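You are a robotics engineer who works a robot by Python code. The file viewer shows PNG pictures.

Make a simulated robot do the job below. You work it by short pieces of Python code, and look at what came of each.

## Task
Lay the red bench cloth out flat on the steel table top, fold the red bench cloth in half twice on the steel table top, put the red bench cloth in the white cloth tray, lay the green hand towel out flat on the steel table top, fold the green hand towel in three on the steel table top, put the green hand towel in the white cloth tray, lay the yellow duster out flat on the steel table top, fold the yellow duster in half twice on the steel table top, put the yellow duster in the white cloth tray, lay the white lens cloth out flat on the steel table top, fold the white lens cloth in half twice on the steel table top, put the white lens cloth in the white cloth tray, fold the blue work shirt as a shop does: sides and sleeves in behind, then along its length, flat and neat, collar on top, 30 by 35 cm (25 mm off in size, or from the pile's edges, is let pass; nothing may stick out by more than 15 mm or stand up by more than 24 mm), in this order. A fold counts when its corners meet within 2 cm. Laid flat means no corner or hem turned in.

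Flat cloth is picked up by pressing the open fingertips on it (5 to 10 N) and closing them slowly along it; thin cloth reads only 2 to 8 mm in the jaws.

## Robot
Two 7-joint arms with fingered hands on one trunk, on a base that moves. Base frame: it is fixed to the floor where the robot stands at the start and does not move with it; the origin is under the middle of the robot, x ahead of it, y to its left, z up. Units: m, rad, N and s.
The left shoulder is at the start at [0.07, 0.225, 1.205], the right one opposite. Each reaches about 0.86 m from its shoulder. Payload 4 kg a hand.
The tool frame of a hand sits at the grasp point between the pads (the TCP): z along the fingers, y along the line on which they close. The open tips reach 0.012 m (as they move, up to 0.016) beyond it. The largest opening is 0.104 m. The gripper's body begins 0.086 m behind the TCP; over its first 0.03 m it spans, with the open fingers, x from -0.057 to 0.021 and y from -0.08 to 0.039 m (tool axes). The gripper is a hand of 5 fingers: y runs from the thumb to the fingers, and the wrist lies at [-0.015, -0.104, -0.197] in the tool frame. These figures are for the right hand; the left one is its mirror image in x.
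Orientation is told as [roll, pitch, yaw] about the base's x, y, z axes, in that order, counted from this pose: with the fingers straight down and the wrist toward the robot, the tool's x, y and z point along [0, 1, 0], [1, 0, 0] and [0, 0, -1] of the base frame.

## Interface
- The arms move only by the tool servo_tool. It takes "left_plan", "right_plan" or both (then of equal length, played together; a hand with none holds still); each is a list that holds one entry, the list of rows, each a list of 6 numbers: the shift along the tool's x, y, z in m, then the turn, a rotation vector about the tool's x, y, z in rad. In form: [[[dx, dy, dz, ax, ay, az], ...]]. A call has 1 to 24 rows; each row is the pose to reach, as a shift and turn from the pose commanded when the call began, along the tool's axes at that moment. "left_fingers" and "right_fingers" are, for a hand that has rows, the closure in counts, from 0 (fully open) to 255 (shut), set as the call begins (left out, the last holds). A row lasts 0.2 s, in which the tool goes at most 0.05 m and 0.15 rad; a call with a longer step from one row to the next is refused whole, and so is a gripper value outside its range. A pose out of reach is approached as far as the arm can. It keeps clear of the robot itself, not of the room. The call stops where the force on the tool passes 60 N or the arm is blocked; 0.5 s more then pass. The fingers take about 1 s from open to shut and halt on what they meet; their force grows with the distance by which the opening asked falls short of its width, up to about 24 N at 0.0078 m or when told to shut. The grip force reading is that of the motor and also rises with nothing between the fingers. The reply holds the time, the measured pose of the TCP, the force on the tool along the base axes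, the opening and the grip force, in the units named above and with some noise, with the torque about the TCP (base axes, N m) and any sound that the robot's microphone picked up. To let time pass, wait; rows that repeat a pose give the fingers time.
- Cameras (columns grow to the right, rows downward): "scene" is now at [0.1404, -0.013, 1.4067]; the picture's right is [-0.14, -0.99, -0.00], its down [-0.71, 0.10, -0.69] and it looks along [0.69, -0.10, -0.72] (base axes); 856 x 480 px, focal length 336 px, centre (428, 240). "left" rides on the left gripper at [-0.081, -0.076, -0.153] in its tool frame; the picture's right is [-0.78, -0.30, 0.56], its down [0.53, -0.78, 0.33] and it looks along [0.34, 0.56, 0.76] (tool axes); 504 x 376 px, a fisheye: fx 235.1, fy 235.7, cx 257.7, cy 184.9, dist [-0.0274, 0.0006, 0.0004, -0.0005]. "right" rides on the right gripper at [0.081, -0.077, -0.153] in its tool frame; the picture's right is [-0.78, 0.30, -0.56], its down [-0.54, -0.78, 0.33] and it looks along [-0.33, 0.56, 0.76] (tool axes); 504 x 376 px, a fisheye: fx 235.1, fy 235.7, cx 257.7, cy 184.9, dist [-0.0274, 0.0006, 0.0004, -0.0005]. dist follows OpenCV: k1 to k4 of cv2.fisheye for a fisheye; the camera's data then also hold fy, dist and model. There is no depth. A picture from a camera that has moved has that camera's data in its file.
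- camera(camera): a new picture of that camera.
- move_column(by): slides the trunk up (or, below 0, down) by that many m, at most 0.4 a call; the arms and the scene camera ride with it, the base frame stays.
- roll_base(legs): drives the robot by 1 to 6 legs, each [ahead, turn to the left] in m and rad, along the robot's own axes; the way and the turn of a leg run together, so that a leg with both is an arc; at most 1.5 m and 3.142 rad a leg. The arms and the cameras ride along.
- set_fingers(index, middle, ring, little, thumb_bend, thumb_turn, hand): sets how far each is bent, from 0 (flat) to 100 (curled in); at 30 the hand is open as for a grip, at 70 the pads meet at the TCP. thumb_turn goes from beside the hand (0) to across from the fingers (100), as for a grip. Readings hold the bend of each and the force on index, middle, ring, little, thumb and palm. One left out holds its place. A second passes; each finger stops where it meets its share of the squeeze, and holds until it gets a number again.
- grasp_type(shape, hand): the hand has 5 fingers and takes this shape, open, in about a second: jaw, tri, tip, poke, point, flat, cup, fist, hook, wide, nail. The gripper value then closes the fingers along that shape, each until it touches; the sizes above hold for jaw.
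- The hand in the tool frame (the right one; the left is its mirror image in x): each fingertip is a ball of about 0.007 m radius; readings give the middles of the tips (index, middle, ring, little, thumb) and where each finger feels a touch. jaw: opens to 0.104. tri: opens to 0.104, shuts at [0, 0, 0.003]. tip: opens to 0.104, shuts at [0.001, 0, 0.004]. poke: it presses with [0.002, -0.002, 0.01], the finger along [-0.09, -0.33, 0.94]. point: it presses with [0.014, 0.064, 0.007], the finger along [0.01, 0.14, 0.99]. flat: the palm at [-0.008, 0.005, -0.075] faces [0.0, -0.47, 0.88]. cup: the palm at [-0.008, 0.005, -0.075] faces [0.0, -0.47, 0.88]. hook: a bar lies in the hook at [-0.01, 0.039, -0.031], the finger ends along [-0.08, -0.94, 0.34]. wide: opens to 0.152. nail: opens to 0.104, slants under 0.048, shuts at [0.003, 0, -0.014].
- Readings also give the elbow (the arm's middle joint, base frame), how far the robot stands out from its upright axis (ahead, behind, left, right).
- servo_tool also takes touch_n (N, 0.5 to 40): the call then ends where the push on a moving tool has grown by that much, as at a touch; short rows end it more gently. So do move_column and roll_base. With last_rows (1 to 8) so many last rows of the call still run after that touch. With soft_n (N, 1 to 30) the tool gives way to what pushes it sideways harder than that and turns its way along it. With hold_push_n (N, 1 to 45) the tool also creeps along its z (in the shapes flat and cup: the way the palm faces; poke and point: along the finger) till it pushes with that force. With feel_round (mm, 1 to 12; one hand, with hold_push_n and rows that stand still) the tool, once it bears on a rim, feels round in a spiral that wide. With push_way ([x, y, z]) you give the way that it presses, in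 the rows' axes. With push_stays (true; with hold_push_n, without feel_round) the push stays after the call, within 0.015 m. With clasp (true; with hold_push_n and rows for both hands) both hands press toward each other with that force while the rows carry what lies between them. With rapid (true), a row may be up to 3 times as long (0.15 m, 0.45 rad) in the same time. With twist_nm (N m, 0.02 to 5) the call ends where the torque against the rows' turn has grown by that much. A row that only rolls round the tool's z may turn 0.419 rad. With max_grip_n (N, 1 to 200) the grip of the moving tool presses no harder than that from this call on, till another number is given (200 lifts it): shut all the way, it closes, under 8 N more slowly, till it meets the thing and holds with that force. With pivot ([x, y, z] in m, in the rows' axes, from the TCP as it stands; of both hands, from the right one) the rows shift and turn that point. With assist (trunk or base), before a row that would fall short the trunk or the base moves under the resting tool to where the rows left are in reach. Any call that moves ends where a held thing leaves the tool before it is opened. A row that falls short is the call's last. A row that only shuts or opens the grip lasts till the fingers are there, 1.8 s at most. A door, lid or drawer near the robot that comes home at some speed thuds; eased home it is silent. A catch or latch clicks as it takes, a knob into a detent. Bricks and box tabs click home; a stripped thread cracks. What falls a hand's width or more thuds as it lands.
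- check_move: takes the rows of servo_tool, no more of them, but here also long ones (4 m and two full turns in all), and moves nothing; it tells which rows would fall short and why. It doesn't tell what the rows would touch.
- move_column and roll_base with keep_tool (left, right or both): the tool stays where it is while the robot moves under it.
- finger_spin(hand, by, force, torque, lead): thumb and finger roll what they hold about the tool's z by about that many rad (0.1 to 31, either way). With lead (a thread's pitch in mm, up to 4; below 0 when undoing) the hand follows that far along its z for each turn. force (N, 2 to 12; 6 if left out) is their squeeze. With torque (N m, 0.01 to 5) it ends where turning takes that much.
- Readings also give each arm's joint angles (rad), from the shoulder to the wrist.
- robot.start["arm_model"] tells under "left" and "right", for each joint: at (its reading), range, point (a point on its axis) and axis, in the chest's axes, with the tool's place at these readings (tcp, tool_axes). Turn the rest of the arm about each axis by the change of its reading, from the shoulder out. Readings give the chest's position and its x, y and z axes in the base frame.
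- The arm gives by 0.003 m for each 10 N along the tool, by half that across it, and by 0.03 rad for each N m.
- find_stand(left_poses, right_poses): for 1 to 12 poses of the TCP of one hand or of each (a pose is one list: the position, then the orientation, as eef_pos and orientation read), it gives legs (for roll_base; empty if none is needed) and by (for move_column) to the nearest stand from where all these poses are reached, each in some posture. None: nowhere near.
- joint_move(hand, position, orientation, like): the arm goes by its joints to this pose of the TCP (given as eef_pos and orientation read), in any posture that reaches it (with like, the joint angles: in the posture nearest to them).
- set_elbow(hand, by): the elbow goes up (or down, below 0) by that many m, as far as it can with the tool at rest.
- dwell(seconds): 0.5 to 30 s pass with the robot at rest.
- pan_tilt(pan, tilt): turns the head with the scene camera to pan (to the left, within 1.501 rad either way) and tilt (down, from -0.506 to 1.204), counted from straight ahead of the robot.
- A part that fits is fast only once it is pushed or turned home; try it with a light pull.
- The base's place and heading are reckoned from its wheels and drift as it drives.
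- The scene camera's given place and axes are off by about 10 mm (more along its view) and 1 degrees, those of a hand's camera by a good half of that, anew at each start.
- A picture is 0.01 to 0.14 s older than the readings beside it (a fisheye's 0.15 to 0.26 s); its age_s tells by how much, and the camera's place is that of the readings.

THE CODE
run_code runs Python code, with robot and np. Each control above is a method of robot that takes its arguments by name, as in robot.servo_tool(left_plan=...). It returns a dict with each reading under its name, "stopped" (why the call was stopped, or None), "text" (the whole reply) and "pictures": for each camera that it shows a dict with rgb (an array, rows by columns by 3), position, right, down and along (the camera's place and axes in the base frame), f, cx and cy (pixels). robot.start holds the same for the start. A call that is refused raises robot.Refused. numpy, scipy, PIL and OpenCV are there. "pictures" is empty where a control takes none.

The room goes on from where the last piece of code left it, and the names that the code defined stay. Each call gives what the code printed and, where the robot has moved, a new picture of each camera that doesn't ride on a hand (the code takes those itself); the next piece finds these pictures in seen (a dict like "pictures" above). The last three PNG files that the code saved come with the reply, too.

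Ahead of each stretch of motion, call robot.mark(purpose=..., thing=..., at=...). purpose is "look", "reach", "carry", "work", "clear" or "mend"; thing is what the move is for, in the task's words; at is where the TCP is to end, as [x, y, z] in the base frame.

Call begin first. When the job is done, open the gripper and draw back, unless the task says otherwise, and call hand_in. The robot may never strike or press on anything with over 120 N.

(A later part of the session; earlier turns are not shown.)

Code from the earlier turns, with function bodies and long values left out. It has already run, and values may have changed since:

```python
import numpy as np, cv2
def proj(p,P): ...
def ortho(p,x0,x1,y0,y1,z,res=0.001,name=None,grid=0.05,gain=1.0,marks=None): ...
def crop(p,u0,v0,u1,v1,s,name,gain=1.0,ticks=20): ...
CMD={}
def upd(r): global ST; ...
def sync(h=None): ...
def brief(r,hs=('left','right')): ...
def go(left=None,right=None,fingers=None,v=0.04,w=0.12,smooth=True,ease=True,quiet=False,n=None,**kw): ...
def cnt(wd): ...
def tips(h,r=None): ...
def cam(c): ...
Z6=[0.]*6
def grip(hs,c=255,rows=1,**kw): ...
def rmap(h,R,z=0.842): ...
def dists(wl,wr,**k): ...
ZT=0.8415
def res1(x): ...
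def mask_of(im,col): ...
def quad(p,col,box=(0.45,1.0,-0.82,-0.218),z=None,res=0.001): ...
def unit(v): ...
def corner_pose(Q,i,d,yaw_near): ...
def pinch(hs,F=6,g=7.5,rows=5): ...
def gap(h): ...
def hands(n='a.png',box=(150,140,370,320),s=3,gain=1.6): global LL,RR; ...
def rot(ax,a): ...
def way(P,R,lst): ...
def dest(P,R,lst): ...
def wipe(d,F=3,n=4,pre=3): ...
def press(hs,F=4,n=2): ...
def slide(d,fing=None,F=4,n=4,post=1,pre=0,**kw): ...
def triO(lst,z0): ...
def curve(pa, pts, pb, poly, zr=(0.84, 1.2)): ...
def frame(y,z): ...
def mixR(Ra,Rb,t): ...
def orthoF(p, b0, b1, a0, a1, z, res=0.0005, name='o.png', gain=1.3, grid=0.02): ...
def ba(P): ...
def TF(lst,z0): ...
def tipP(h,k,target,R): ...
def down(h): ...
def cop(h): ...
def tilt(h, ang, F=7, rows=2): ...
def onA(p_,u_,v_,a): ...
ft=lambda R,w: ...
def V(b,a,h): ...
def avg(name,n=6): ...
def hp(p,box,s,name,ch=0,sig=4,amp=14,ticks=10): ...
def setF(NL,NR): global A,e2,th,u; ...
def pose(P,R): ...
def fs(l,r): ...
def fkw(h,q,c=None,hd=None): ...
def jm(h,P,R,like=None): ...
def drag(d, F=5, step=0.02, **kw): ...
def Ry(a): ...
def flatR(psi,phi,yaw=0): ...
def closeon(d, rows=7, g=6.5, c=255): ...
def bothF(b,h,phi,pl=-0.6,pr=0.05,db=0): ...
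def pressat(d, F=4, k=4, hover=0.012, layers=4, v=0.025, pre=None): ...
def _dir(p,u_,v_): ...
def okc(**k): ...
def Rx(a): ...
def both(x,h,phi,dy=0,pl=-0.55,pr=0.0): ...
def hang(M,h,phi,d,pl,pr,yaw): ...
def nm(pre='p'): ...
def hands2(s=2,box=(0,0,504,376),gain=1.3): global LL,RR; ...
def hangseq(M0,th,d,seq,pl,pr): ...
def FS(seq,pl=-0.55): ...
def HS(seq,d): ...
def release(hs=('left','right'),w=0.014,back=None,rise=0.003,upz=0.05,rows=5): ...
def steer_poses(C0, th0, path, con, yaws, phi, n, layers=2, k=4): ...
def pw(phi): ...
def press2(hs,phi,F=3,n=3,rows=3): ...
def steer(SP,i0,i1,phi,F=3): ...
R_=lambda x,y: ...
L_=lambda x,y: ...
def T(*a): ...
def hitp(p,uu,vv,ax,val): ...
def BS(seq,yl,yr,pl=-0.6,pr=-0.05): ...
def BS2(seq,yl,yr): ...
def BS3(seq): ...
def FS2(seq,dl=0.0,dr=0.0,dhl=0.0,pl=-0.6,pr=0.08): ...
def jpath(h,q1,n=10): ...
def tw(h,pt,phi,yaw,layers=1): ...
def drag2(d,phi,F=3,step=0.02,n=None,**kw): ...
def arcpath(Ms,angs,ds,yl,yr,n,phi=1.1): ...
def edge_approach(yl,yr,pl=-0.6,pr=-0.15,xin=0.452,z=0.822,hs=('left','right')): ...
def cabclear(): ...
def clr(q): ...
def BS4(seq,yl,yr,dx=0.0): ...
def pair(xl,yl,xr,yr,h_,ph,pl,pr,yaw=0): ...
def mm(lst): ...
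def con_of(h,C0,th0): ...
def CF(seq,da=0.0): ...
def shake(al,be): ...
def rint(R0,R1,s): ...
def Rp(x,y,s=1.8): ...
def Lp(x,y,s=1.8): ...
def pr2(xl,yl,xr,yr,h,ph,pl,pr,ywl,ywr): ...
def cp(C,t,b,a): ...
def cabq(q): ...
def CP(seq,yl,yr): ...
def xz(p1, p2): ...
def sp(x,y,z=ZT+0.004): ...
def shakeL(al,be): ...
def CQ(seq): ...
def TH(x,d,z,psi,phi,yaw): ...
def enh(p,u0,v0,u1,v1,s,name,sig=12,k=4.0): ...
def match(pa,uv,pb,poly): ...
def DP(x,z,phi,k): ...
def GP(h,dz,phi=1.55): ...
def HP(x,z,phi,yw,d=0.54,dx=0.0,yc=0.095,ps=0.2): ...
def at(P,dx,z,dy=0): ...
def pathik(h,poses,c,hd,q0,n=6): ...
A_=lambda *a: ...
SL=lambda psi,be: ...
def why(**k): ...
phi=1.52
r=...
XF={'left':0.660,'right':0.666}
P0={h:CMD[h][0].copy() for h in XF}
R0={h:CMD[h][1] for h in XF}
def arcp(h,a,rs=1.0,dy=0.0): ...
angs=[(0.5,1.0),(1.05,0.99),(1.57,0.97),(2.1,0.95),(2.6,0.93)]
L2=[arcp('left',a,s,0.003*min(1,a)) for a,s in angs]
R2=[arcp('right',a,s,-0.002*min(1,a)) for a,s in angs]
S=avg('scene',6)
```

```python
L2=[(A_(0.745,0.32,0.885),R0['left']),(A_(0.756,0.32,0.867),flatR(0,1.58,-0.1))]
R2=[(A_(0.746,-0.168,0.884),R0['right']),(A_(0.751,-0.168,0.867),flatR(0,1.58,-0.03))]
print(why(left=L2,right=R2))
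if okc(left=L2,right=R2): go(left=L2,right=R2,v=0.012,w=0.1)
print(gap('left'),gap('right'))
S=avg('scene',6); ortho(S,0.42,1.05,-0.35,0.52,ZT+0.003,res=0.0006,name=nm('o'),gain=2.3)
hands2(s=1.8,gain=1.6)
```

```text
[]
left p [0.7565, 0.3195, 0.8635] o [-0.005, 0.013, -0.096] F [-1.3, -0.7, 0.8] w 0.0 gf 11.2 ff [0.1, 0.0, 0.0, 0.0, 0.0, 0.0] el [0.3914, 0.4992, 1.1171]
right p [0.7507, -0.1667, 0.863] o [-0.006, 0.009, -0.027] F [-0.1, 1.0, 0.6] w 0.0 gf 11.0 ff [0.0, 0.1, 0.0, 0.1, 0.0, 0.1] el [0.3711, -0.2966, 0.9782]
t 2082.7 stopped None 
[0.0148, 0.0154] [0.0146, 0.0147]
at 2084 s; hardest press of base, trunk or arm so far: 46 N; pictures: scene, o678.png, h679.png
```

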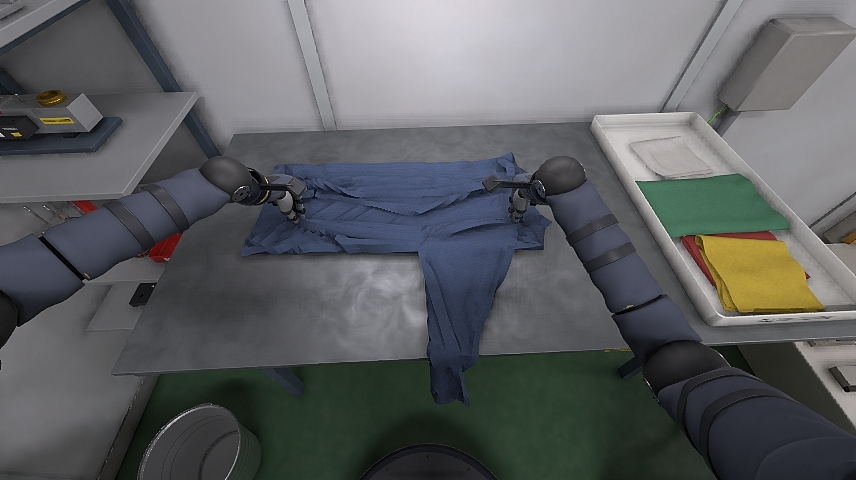

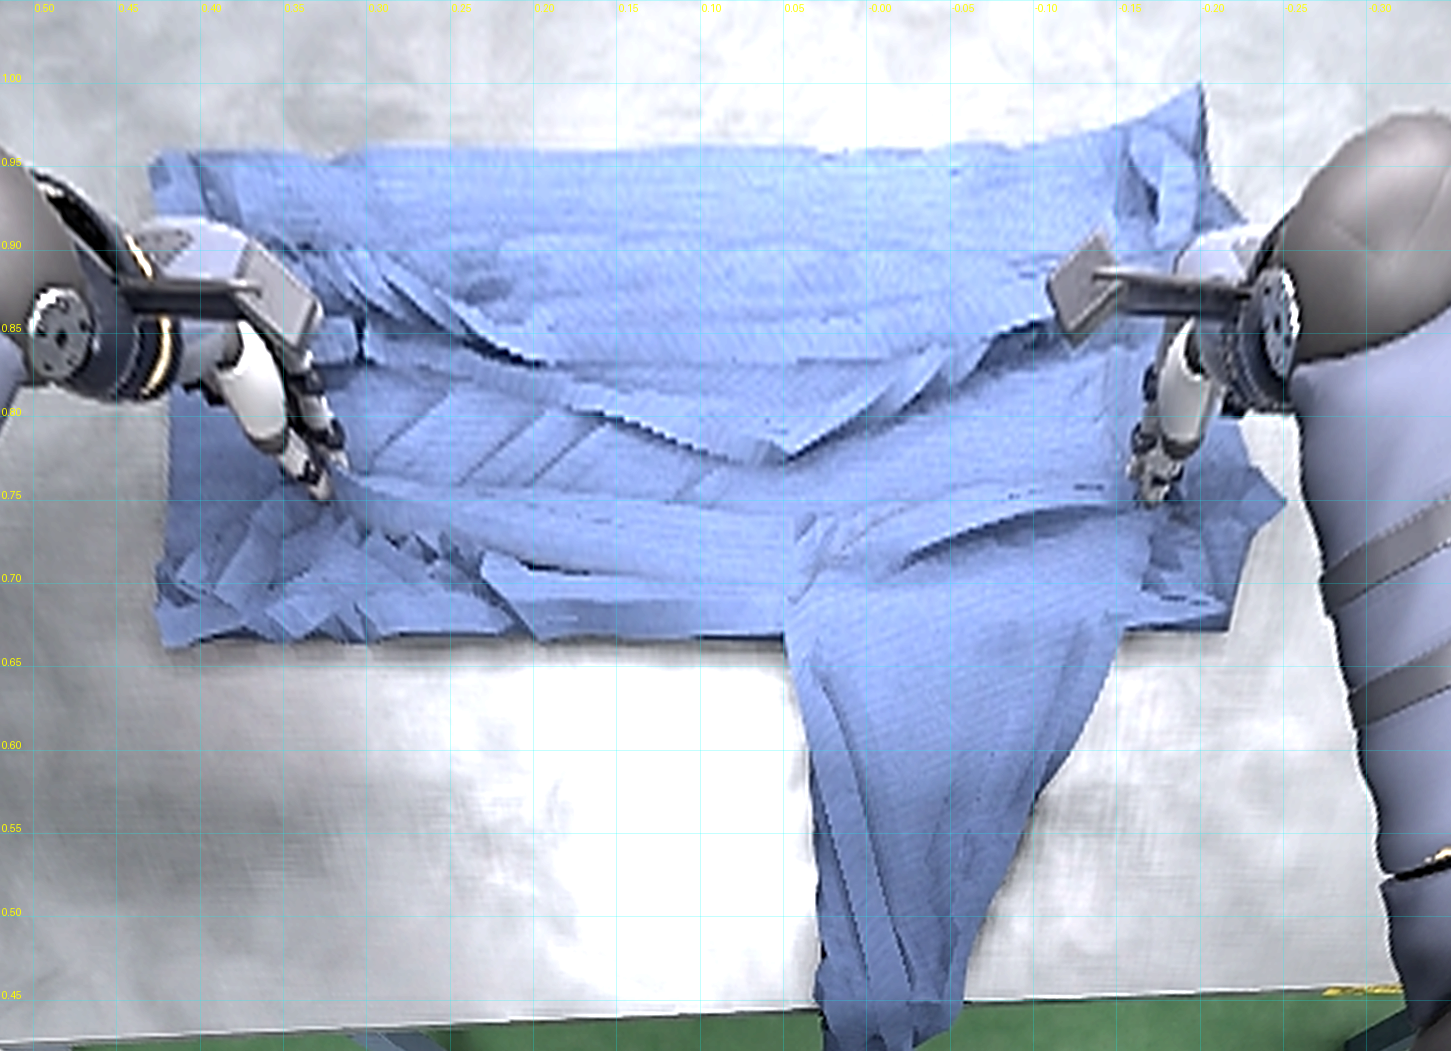

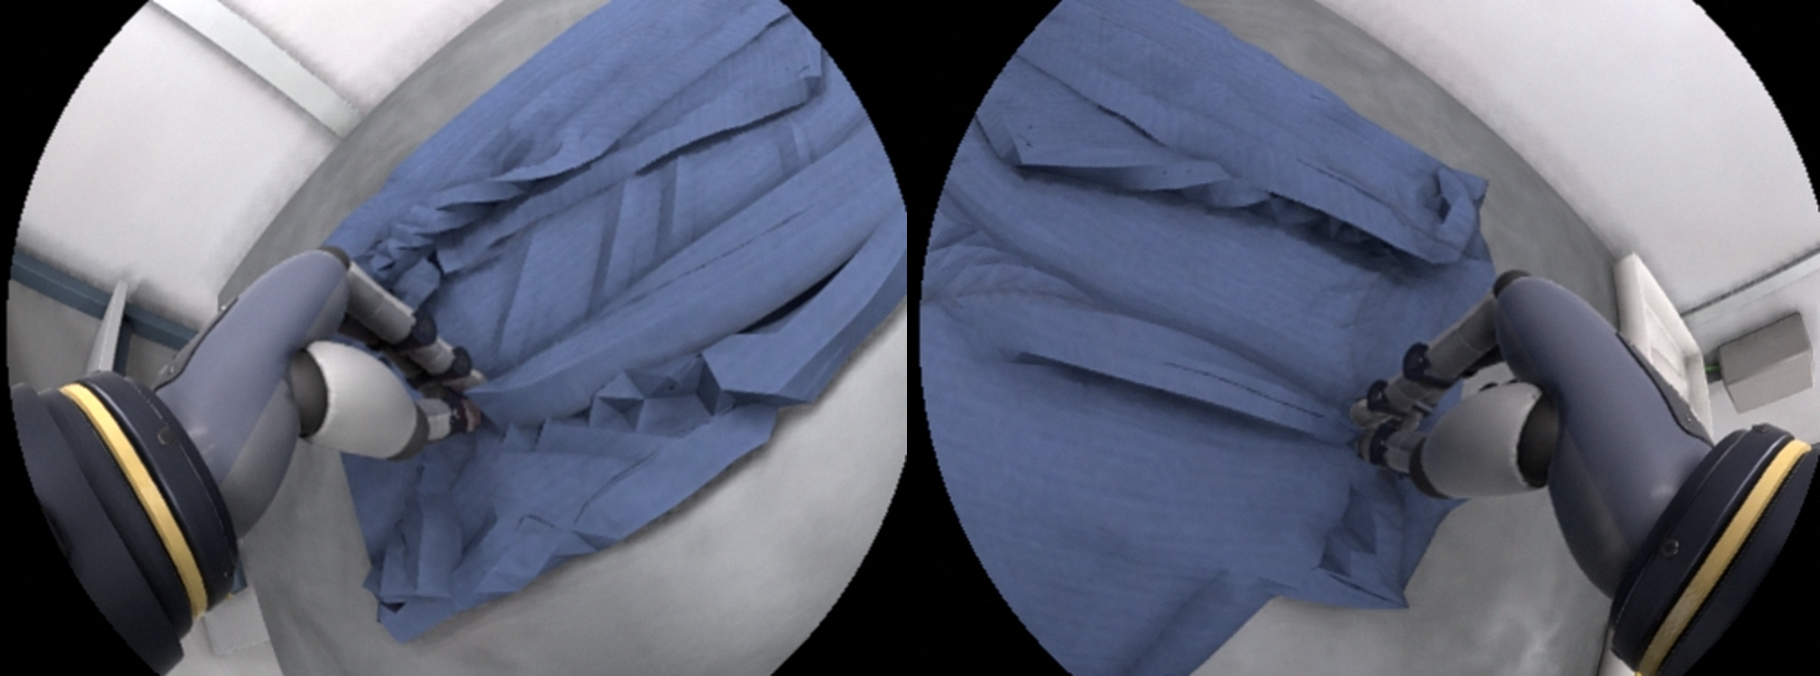

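```python
P,R=CMD['left']
robot.mark(purpose='clear',thing='blue work shirt (near edge)',at=[0.74,0.40,0.93])
go(left=[(P+A_(0.012,0,0.001),R),(P+A_(0.028,0,0.004),R),(P+A_(0.042,0.003,0.022),R)],fingers={'left':cnt(0.026)},n=7)
L2=[(A_(0.775,0.37,0.925),flatR(0,1.52,-0.2)),(A_(0.72,0.43,0.93),flatR(0,1.48,-0.3))]
if okc(left=L2): go(left=L2,v=0.03)
LL=avg('left',5); S=avg('scene',4)
ortho(LL,0.62,1.0,0.05,0.46,ZT+0.005,res=0.0004,name=nm('o'),gain=2.3,grid=0.02)
crop(LL,200,60,504,376,4,nm('c'),gain=2.0,ticks=20)
```

```text
left p [0.7969, 0.3221, 0.8863] o [-0.005, 0.011, -0.096] F [-1.0, -0.4, -0.2] w 0.026 gf 0.2 ff [0.0, 0.0, 0.0, 0.1, 0.0, 0.1] el [0.4168, 0.4797, 1.1249]
t 2085.5 stopped None 
left p [0.7208, 0.4317, 0.9265] o [0.003, -0.093, -0.298] F [0.2, 0.2, -0.2] w 0.026 gf 0.0 ff [0.1, 0.0, 0.1, 0.0, 0.0, 0.1] el [0.3103, 0.5622, 1.1669]
t 2087.3 stopped None
at 2087 s; hardest press of base, trunk or arm so far: 46 N; pictures: scene, o680.png, c681.png
```

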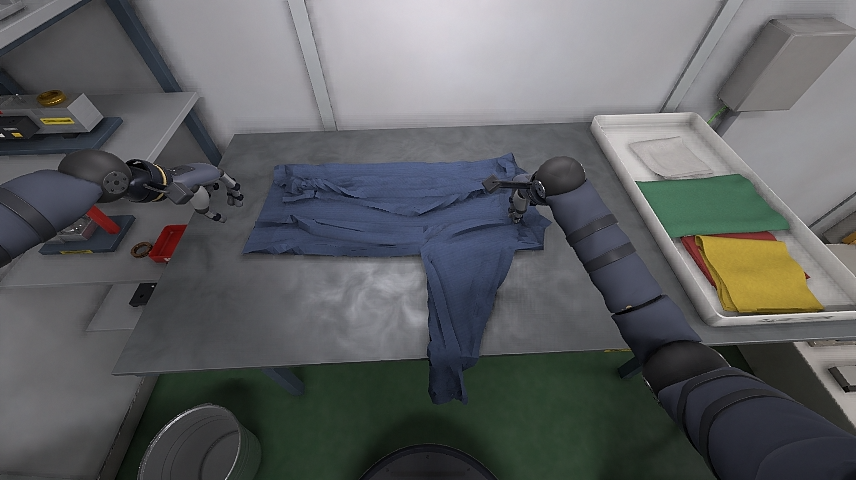

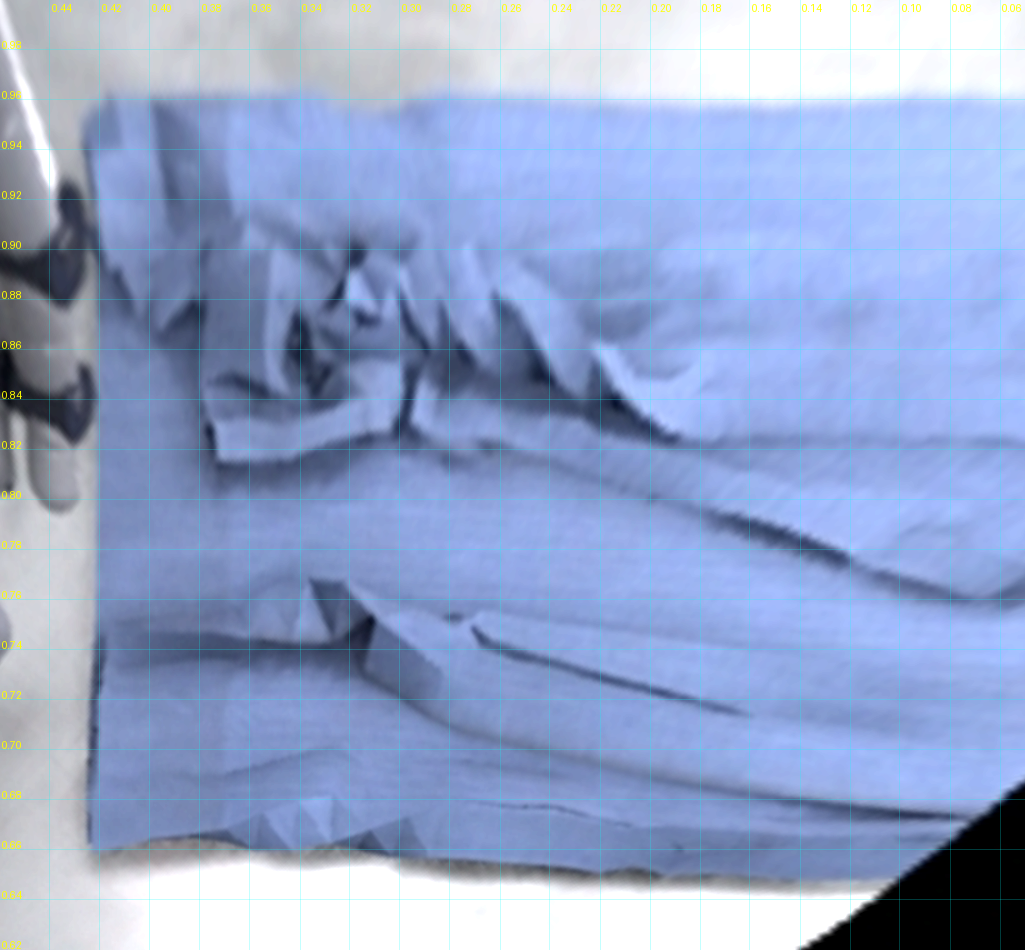

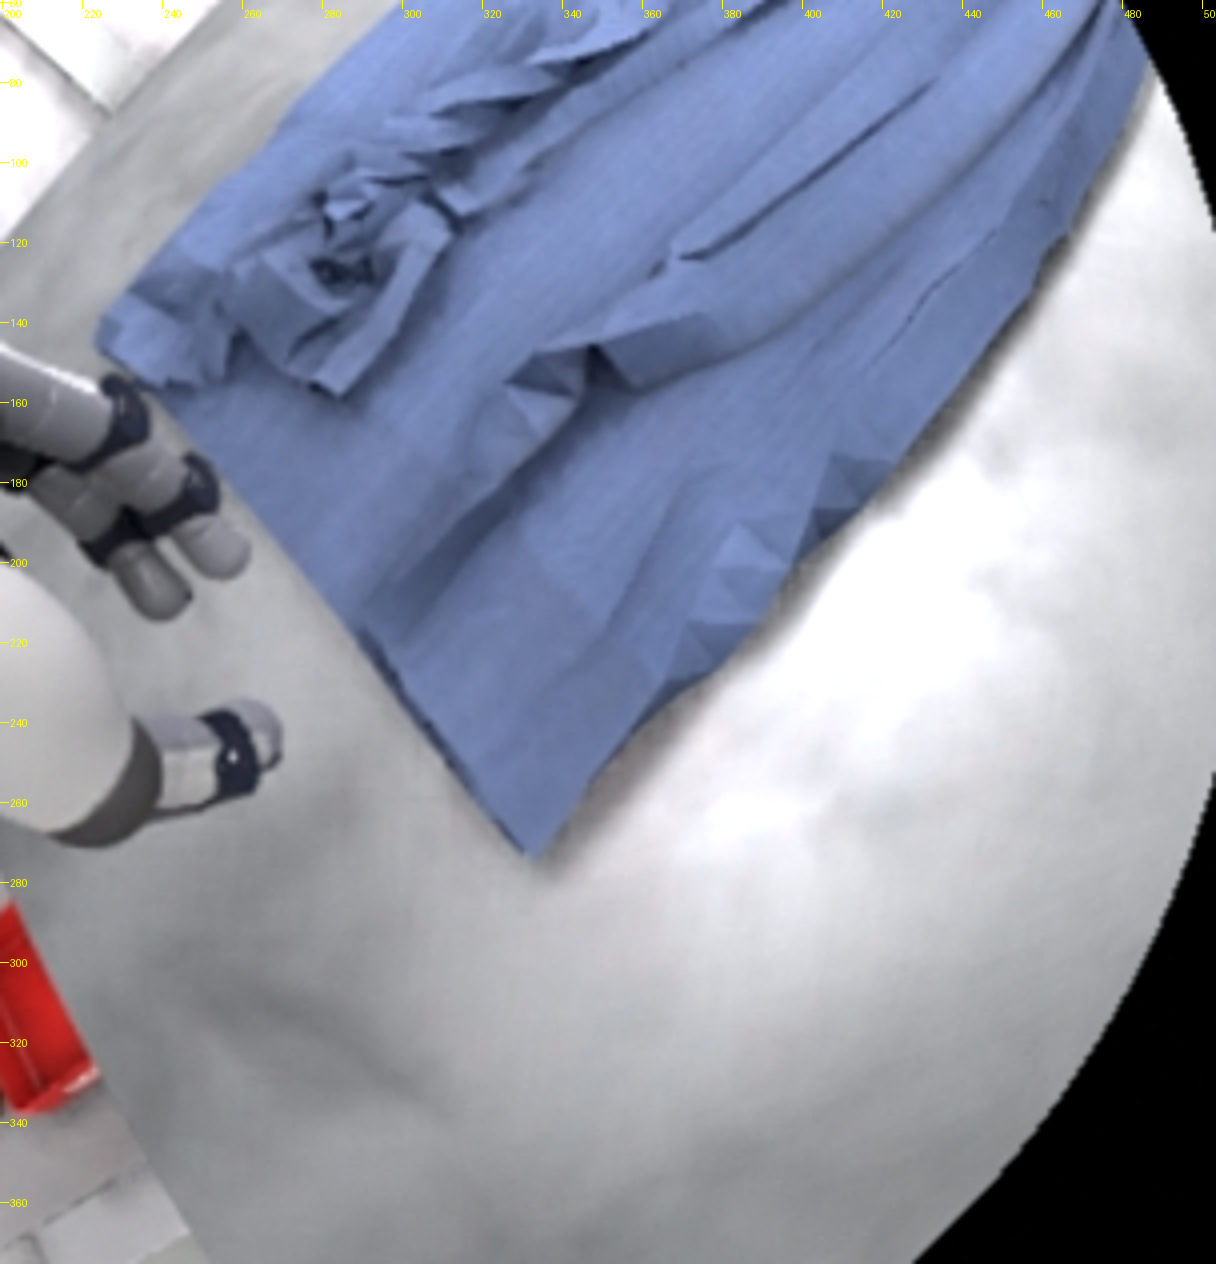

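```python
S=avg('scene',6)
crop(S,400,300,520,430,8,nm('c'),gain=2.4,ticks=10)
for z in (0.80,0.76,0.72,0.68,0.64): print(z,[np.round(proj(S,A_(x,-0.01,z)),0) for x in (0.425,0.44)])
print(proj(S,A_(0.443,-0.01,ZT)))
```

```text
0.8 [array([450., 377.]), array([450., 369.])]
0.76 [array([449., 384.]), array([449., 375.])]
0.72 [array([448., 389.]), array([448., 381.])]
0.68 [array([448., 394.]), array([447., 387.])]
0.64 [array([447., 399.]), array([447., 392.])]
[450.725  359.4496]
at 2087 s; hardest press of base, trunk or arm so far: 46 N; pictures: c682.png
```

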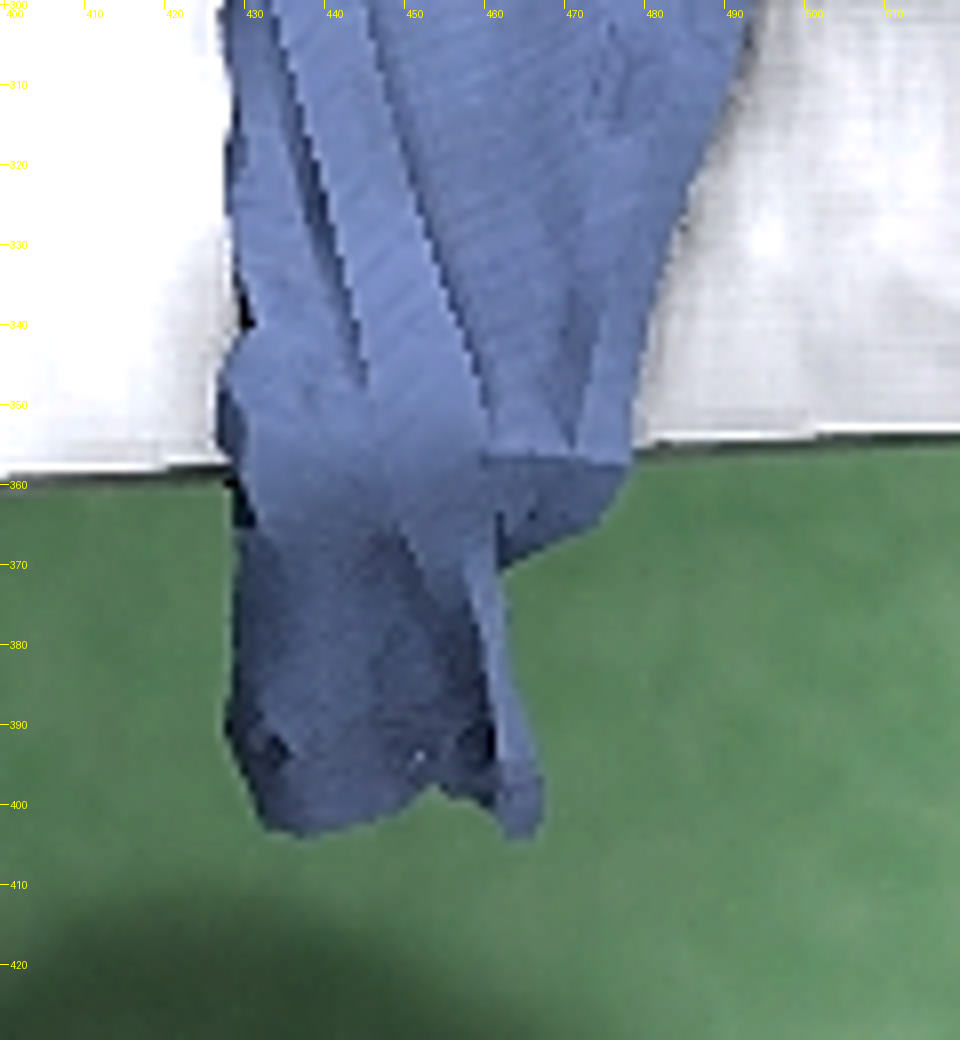

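```python
phi=1.52; RD=flatR(0,phi,-0.55); PD=A_(0.478,-0.012,ZT+0.017)
L2=[(A_(0.60,0.22,0.94),flatR(0,1.5,-0.45)),(A_(0.49,0.02,0.905),RD),(PD,RD)]
print(why(left=L2))
robot.mark(purpose='reach',thing='blue work shirt (near sleeve)',at=PD.tolist())
if okc(left=L2):
    go(left=L2,v=0.04)
    press2(('left',),phi,F=3.5,n=2); print(tips('left'))
    robot.mark(purpose='work',thing='blue work shirt (draw near sleeve onto the table)',at=[0.62,0.13,0.856])
    drag2({'left':(A_(0.145,0.142,0),0.0)},phi,F=3.5,step=0.018)
S=avg('scene',6); ortho(S,0.40,1.05,-0.35,0.52,ZT+0.003,res=0.0006,name=nm('o'),gain=2.3)
hands2(s=1.8,gain=1.6)
```

```text
[]
left p [0.4797, -0.0127, 0.857] o [-0.005, -0.051, -0.548] F [0.1, 0.3, 0.6] w 0.026 gf 0.1 ff [0.1, 0.0, 0.0, 0.0, 0.0, 0.1] el [0.4077, 0.3675, 1.0088]
t 2090.9 stopped None 
press [([0.4795, -0.0136, 0.8546], [0.6, 0.3, 3.8], [0.0, 0.0, 0.0, 0.1, 0.0, 0.0])]
[[ 0.492  -0.0317  0.8519]
 [ 0.5015 -0.0161  0.8515]
 [ 0.4846  0.0124  0.9085]
 [ 0.4886  0.0245  0.9157]
 [ 0.4609 -0.0032  0.8516]]
left p [0.6241, 0.1277, 0.8553] o [-0.005, -0.051, -0.548] F [-0.9, -1.5, 3.8] w 0.0252 gf 0.0 ff [0.0, 0.0, 0.1, 0.1, 0.1, 0.0] el [0.3929, 0.4779, 1.0818]
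t 2095.0 stopped None
at 2095 s; hardest press of base, trunk or arm so far: 46 N; pictures: scene, o683.png, h684.png
```

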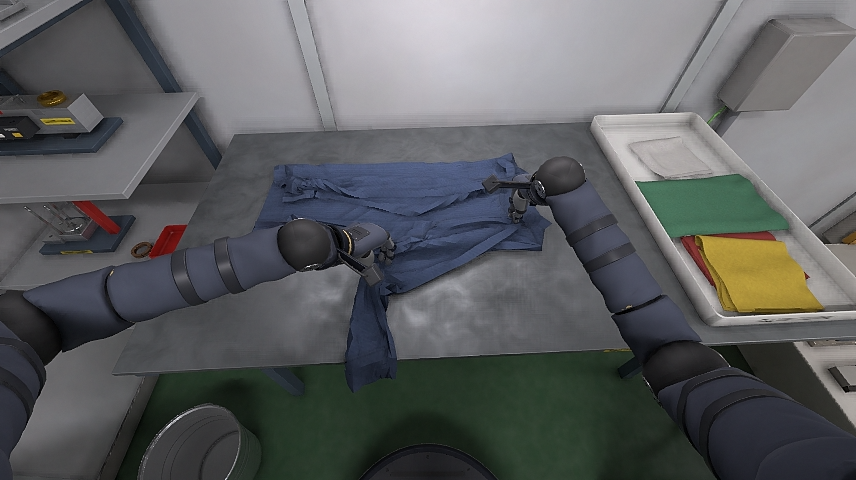

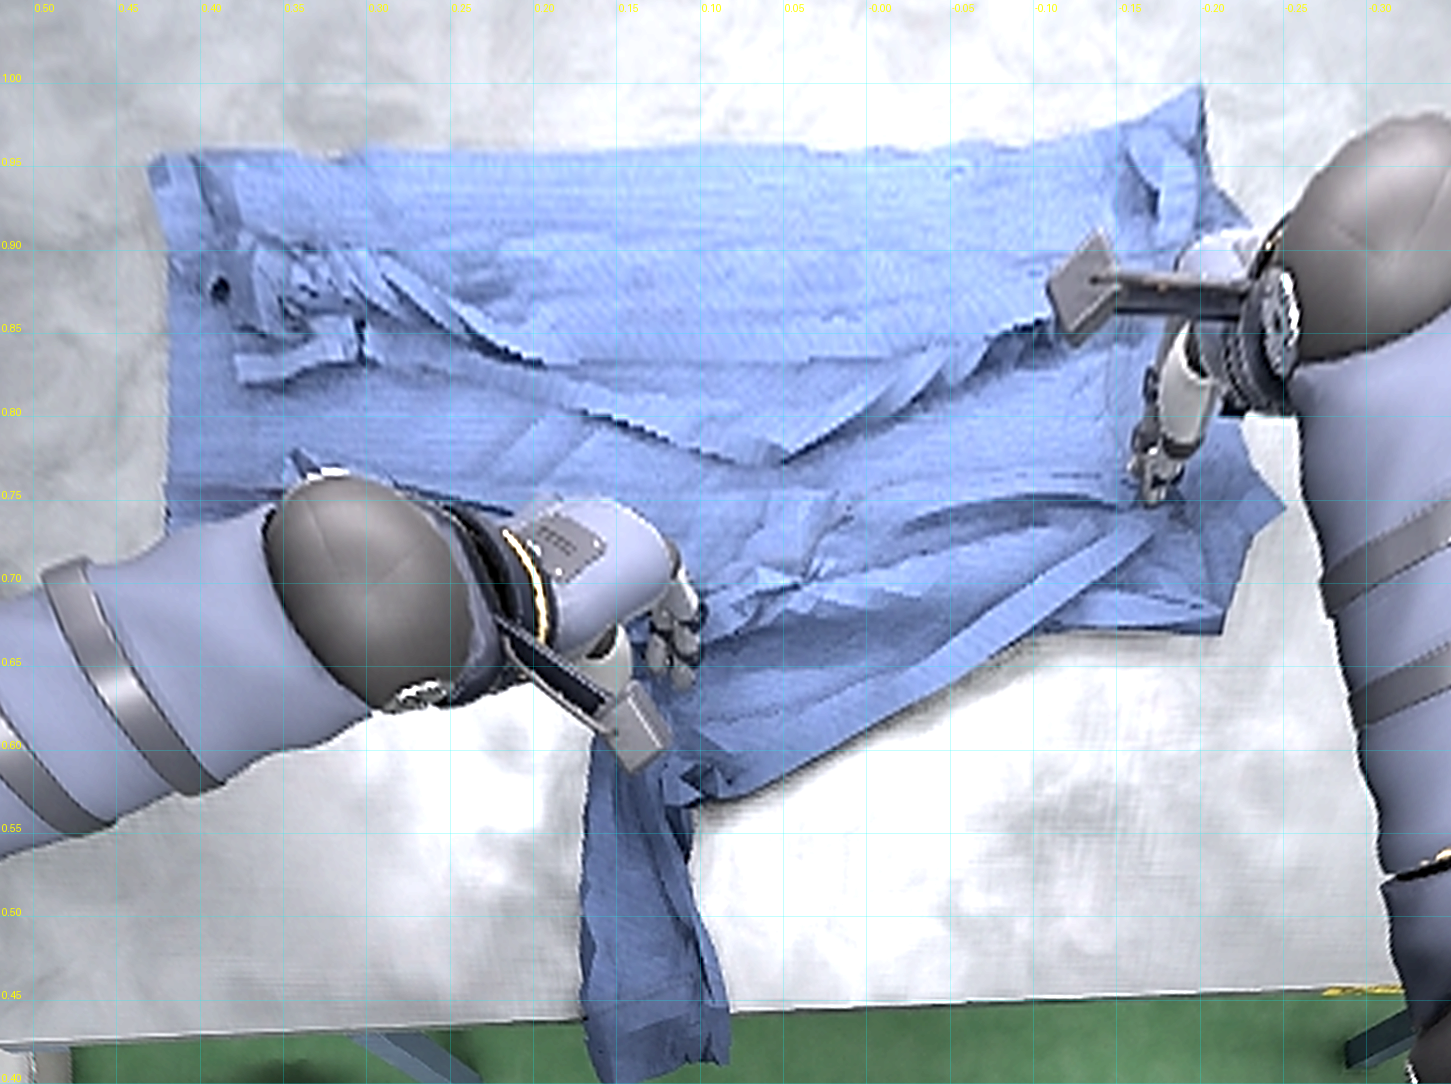

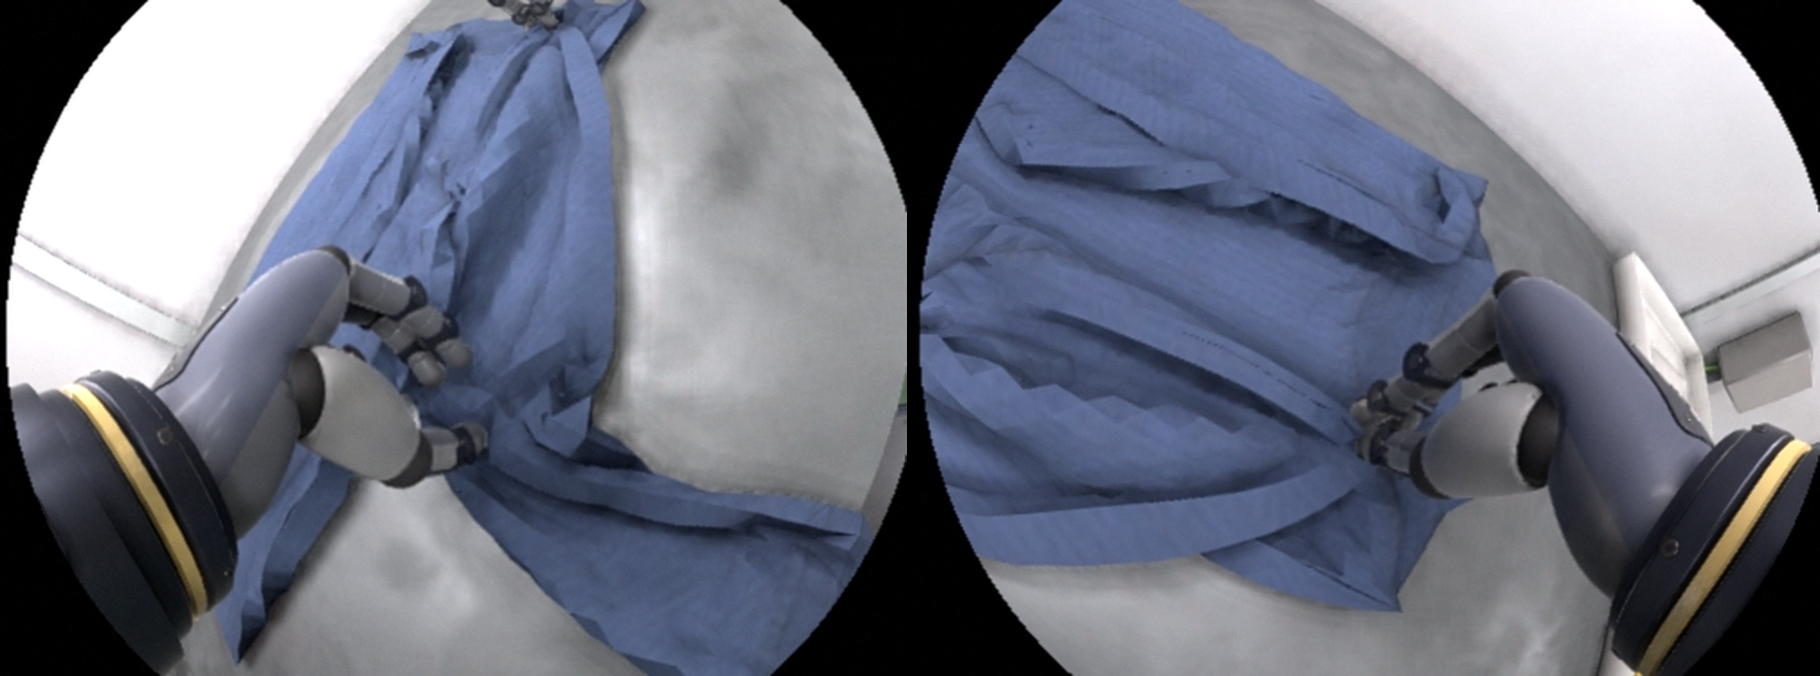

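```python
ex=0.4395
for yw in (-0.4,-0.6,-0.8,-1.0):
    RE=flatR(0,0.2,yw)
    L2=[(A_(0.61,0.135,0.91),RD),(A_(0.47,0.17,0.93),flatR(0,0.9,yw)),(A_(0.385,0.16,0.88),flatR(0,0.35,yw)),(A_(0.385,0.15,0.826),RE),(A_(ex+0.008,0.12,0.826),RE)]
    print(yw,why(left=L2))
crop(S,320,300,430,420,8,nm('c'),gain=2.4,ticks=10)
```

```text
-0.4 []
-0.6 []
-0.8 []
-1.0 []
at 2095 s; hardest press of base, trunk or arm so far: 46 N; pictures: scene, c685.png
```

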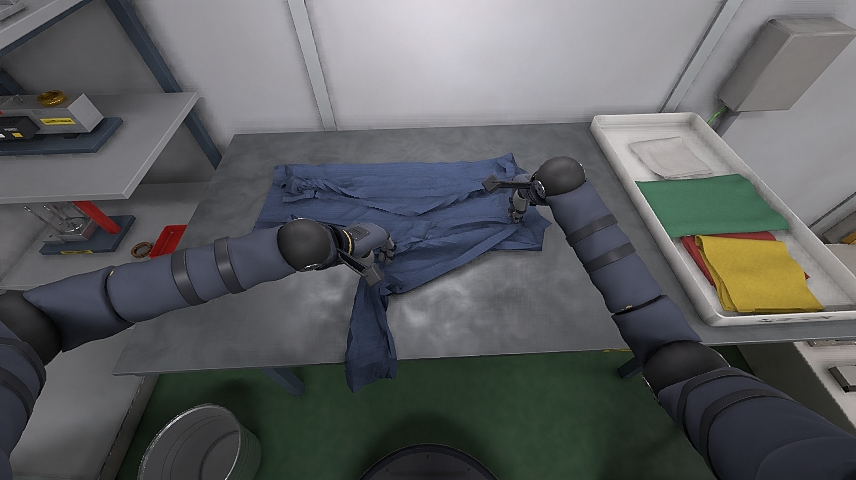

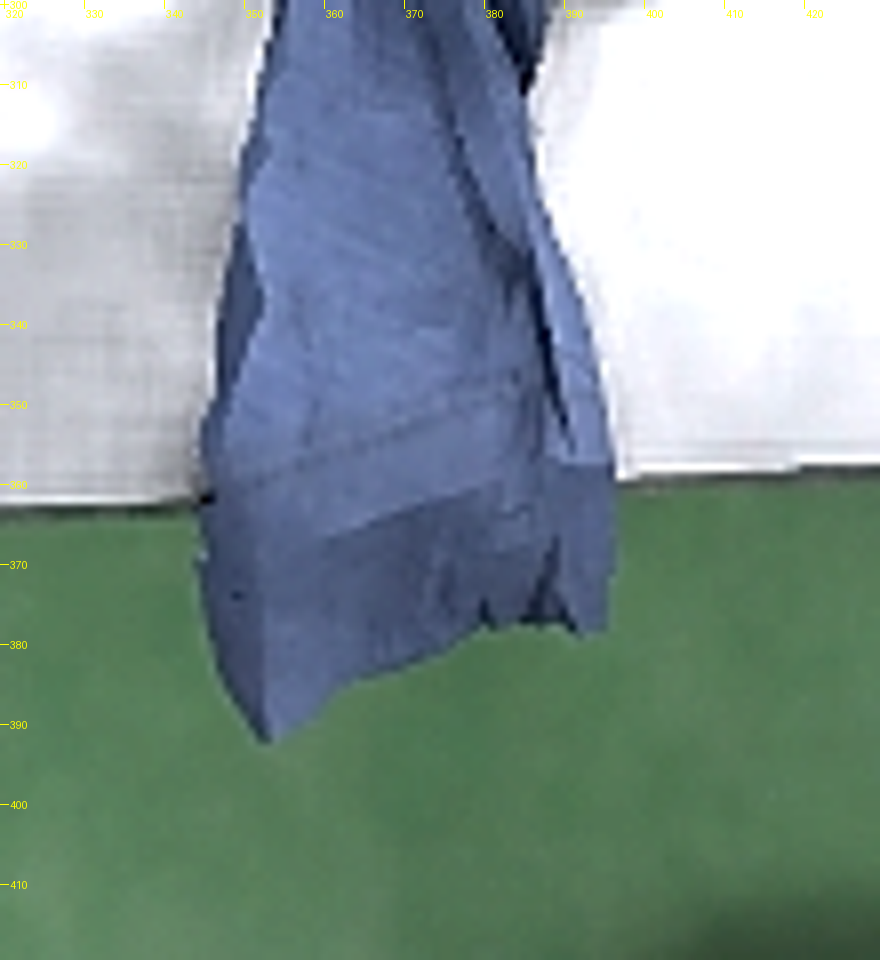

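```python
yw=-0.45; RE=flatR(0,0.2,yw)
L2=[(A_(0.61,0.135,0.905),RD),(A_(0.47,0.155,0.935),flatR(0,0.95,yw)),(A_(0.385,0.15,0.885),flatR(0,0.4,yw)),(A_(0.38,0.145,0.828),RE)]
robot.mark(purpose='reach',thing='blue work shirt (near cuff)',at=[0.423,0.122,0.851])
if okc(left=L2):
    go(left=L2[:1],v=0.03,ease=False) if False else None
    go(left=L2,v=0.04,w=0.13,fingers={'left':cnt(0.06)})
LL=avg('left',3); S=avg('scene',3)
crop(LL,150,100,400,330,5,nm('c'),gain=2.2,ticks=20)
crop(S,280,280,440,440,6,nm('c'),gain=2.2,ticks=10)
print(tips('left'))
```

```text
[[0.6365 0.1095 0.8526]
 [0.6461 0.1252 0.8522]
 [0.6292 0.1537 0.9092]
 [0.6333 0.1658 0.9164]
 [0.6056 0.1382 0.8523]]
at 2095 s; hardest press of base, trunk or arm so far: 46 N; pictures: scene, c686.png, c687.png
```

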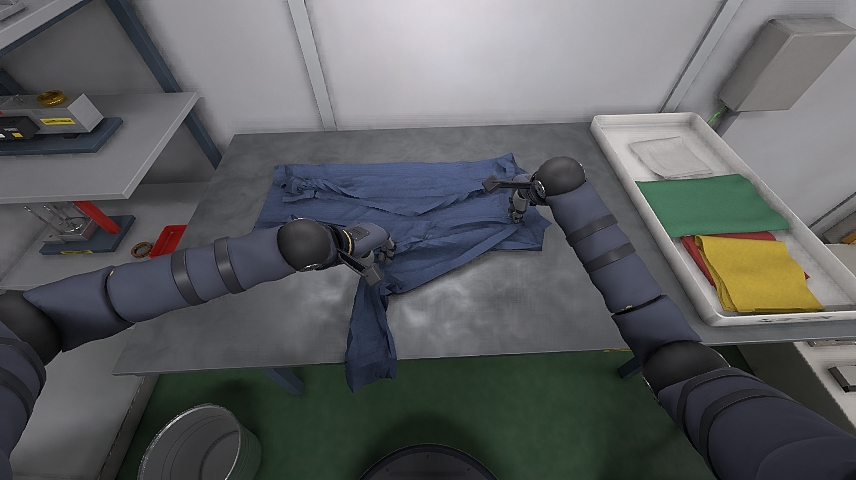

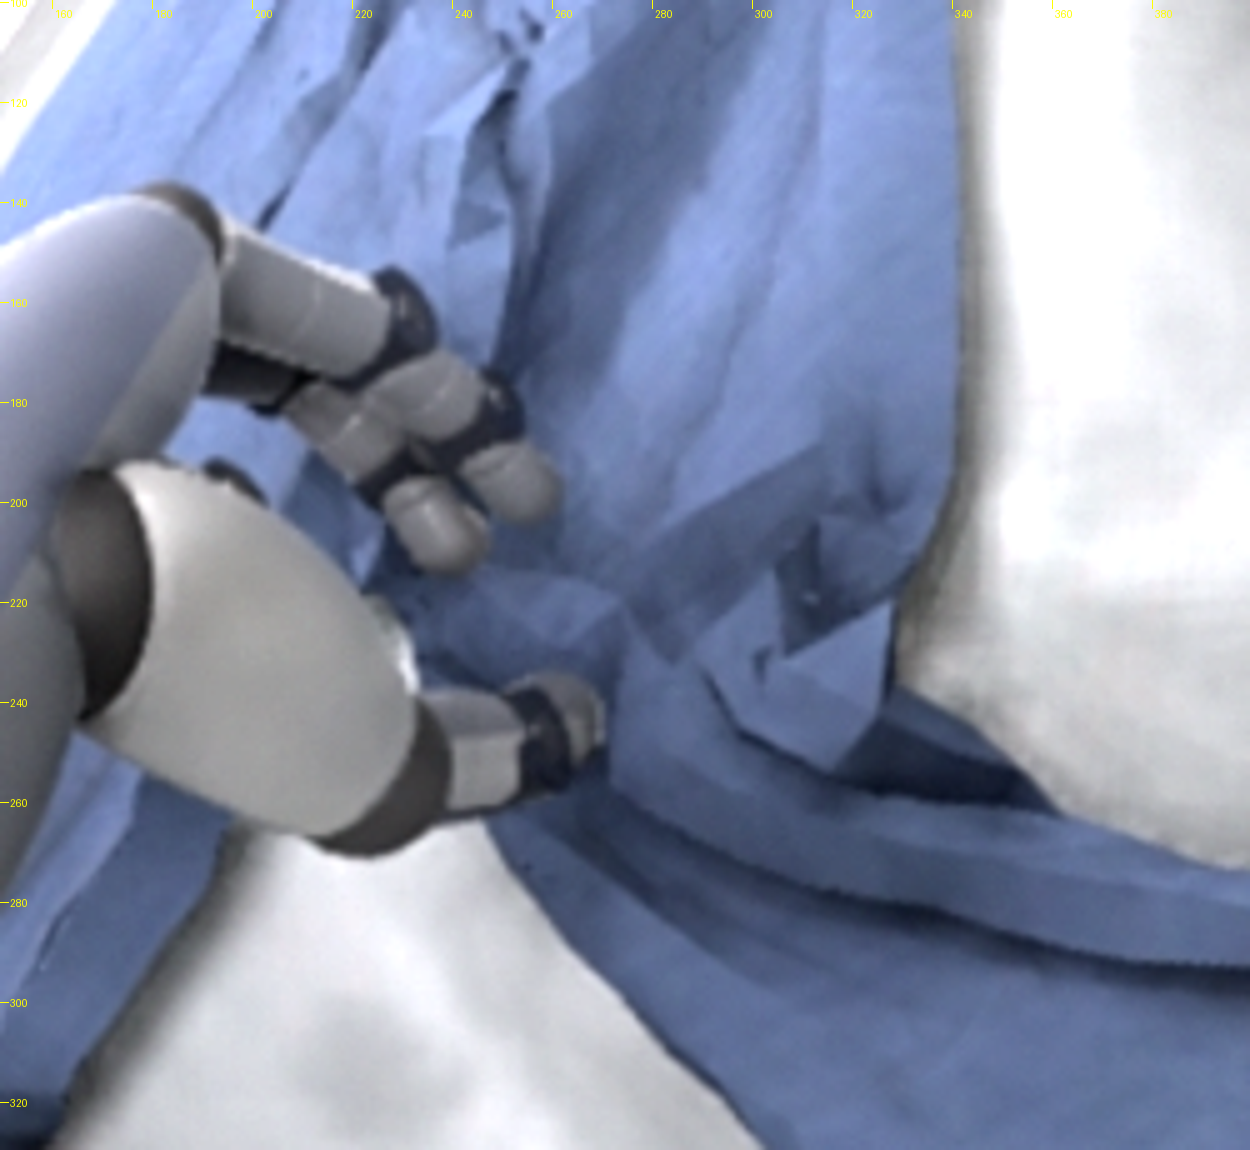

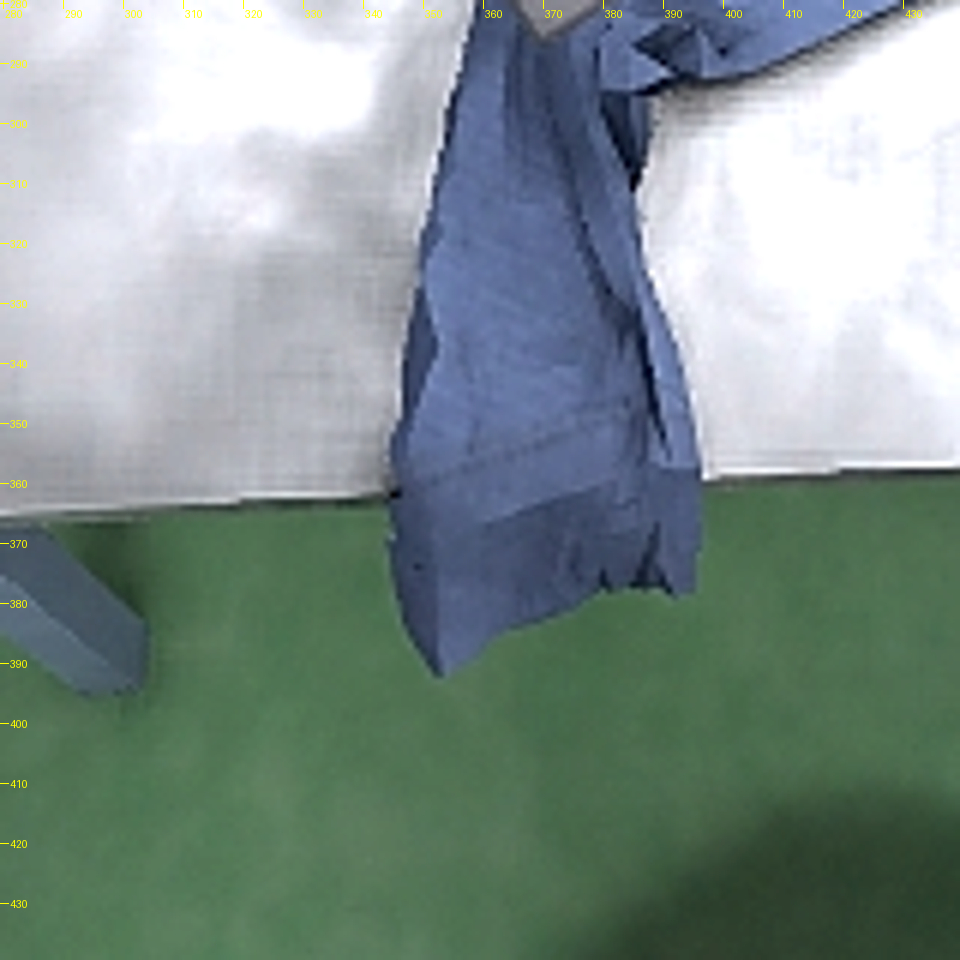

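```python
print(why(left=L2))
yw=-0.6; RE=flatR(0,0.2,yw)
L2=[(A_(0.61,0.135,0.91),RD),(A_(0.47,0.17,0.935),flatR(0,0.9,yw)),(A_(0.385,0.16,0.88),flatR(0,0.35,yw)),(A_(0.385,0.15,0.826),RE)]
print(why(left=L2))
if okc(left=L2):
    go(left=L2,v=0.04,w=0.13,fingers={'left':cnt(0.06)})
    LL=avg('left',3); S=avg('scene',3)
    crop(LL,150,100,400,330,5,nm('c'),gain=2.2,ticks=20)
    crop(S,280,280,440,440,6,nm('c'),gain=2.2,ticks=10)
    print(tips('left'))
```

```text
['left hand would fall short: row 2 (row 2: joint 4 at its end (1 is at the shoulder); short by 0.025 m and 0.087 rad; another posture of the arm reaches the last pose; with assist the robot looks for a place from which the rows are']
[]
left p [0.3859, 0.1495, 0.8251] o [0.003, -1.369, -0.602] F [-0.3, -0.4, 0.2] w 0.0597 gf 0.0 ff [0.0, 0.0, 0.0, 0.0, 0.1, 0.0] el [0.1666, 0.4849, 0.9931]
t 2098.8 stopped None 
[[0.3894 0.1359 0.8598]
 [0.4002 0.1509 0.8614]
 [0.3547 0.2006 0.8297]
 [0.3553 0.2152 0.8288]
 [0.3821 0.1524 0.7876]]
at 2099 s; hardest press of base, trunk or arm so far: 46 N; pictures: scene, c688.png, c689.png
```

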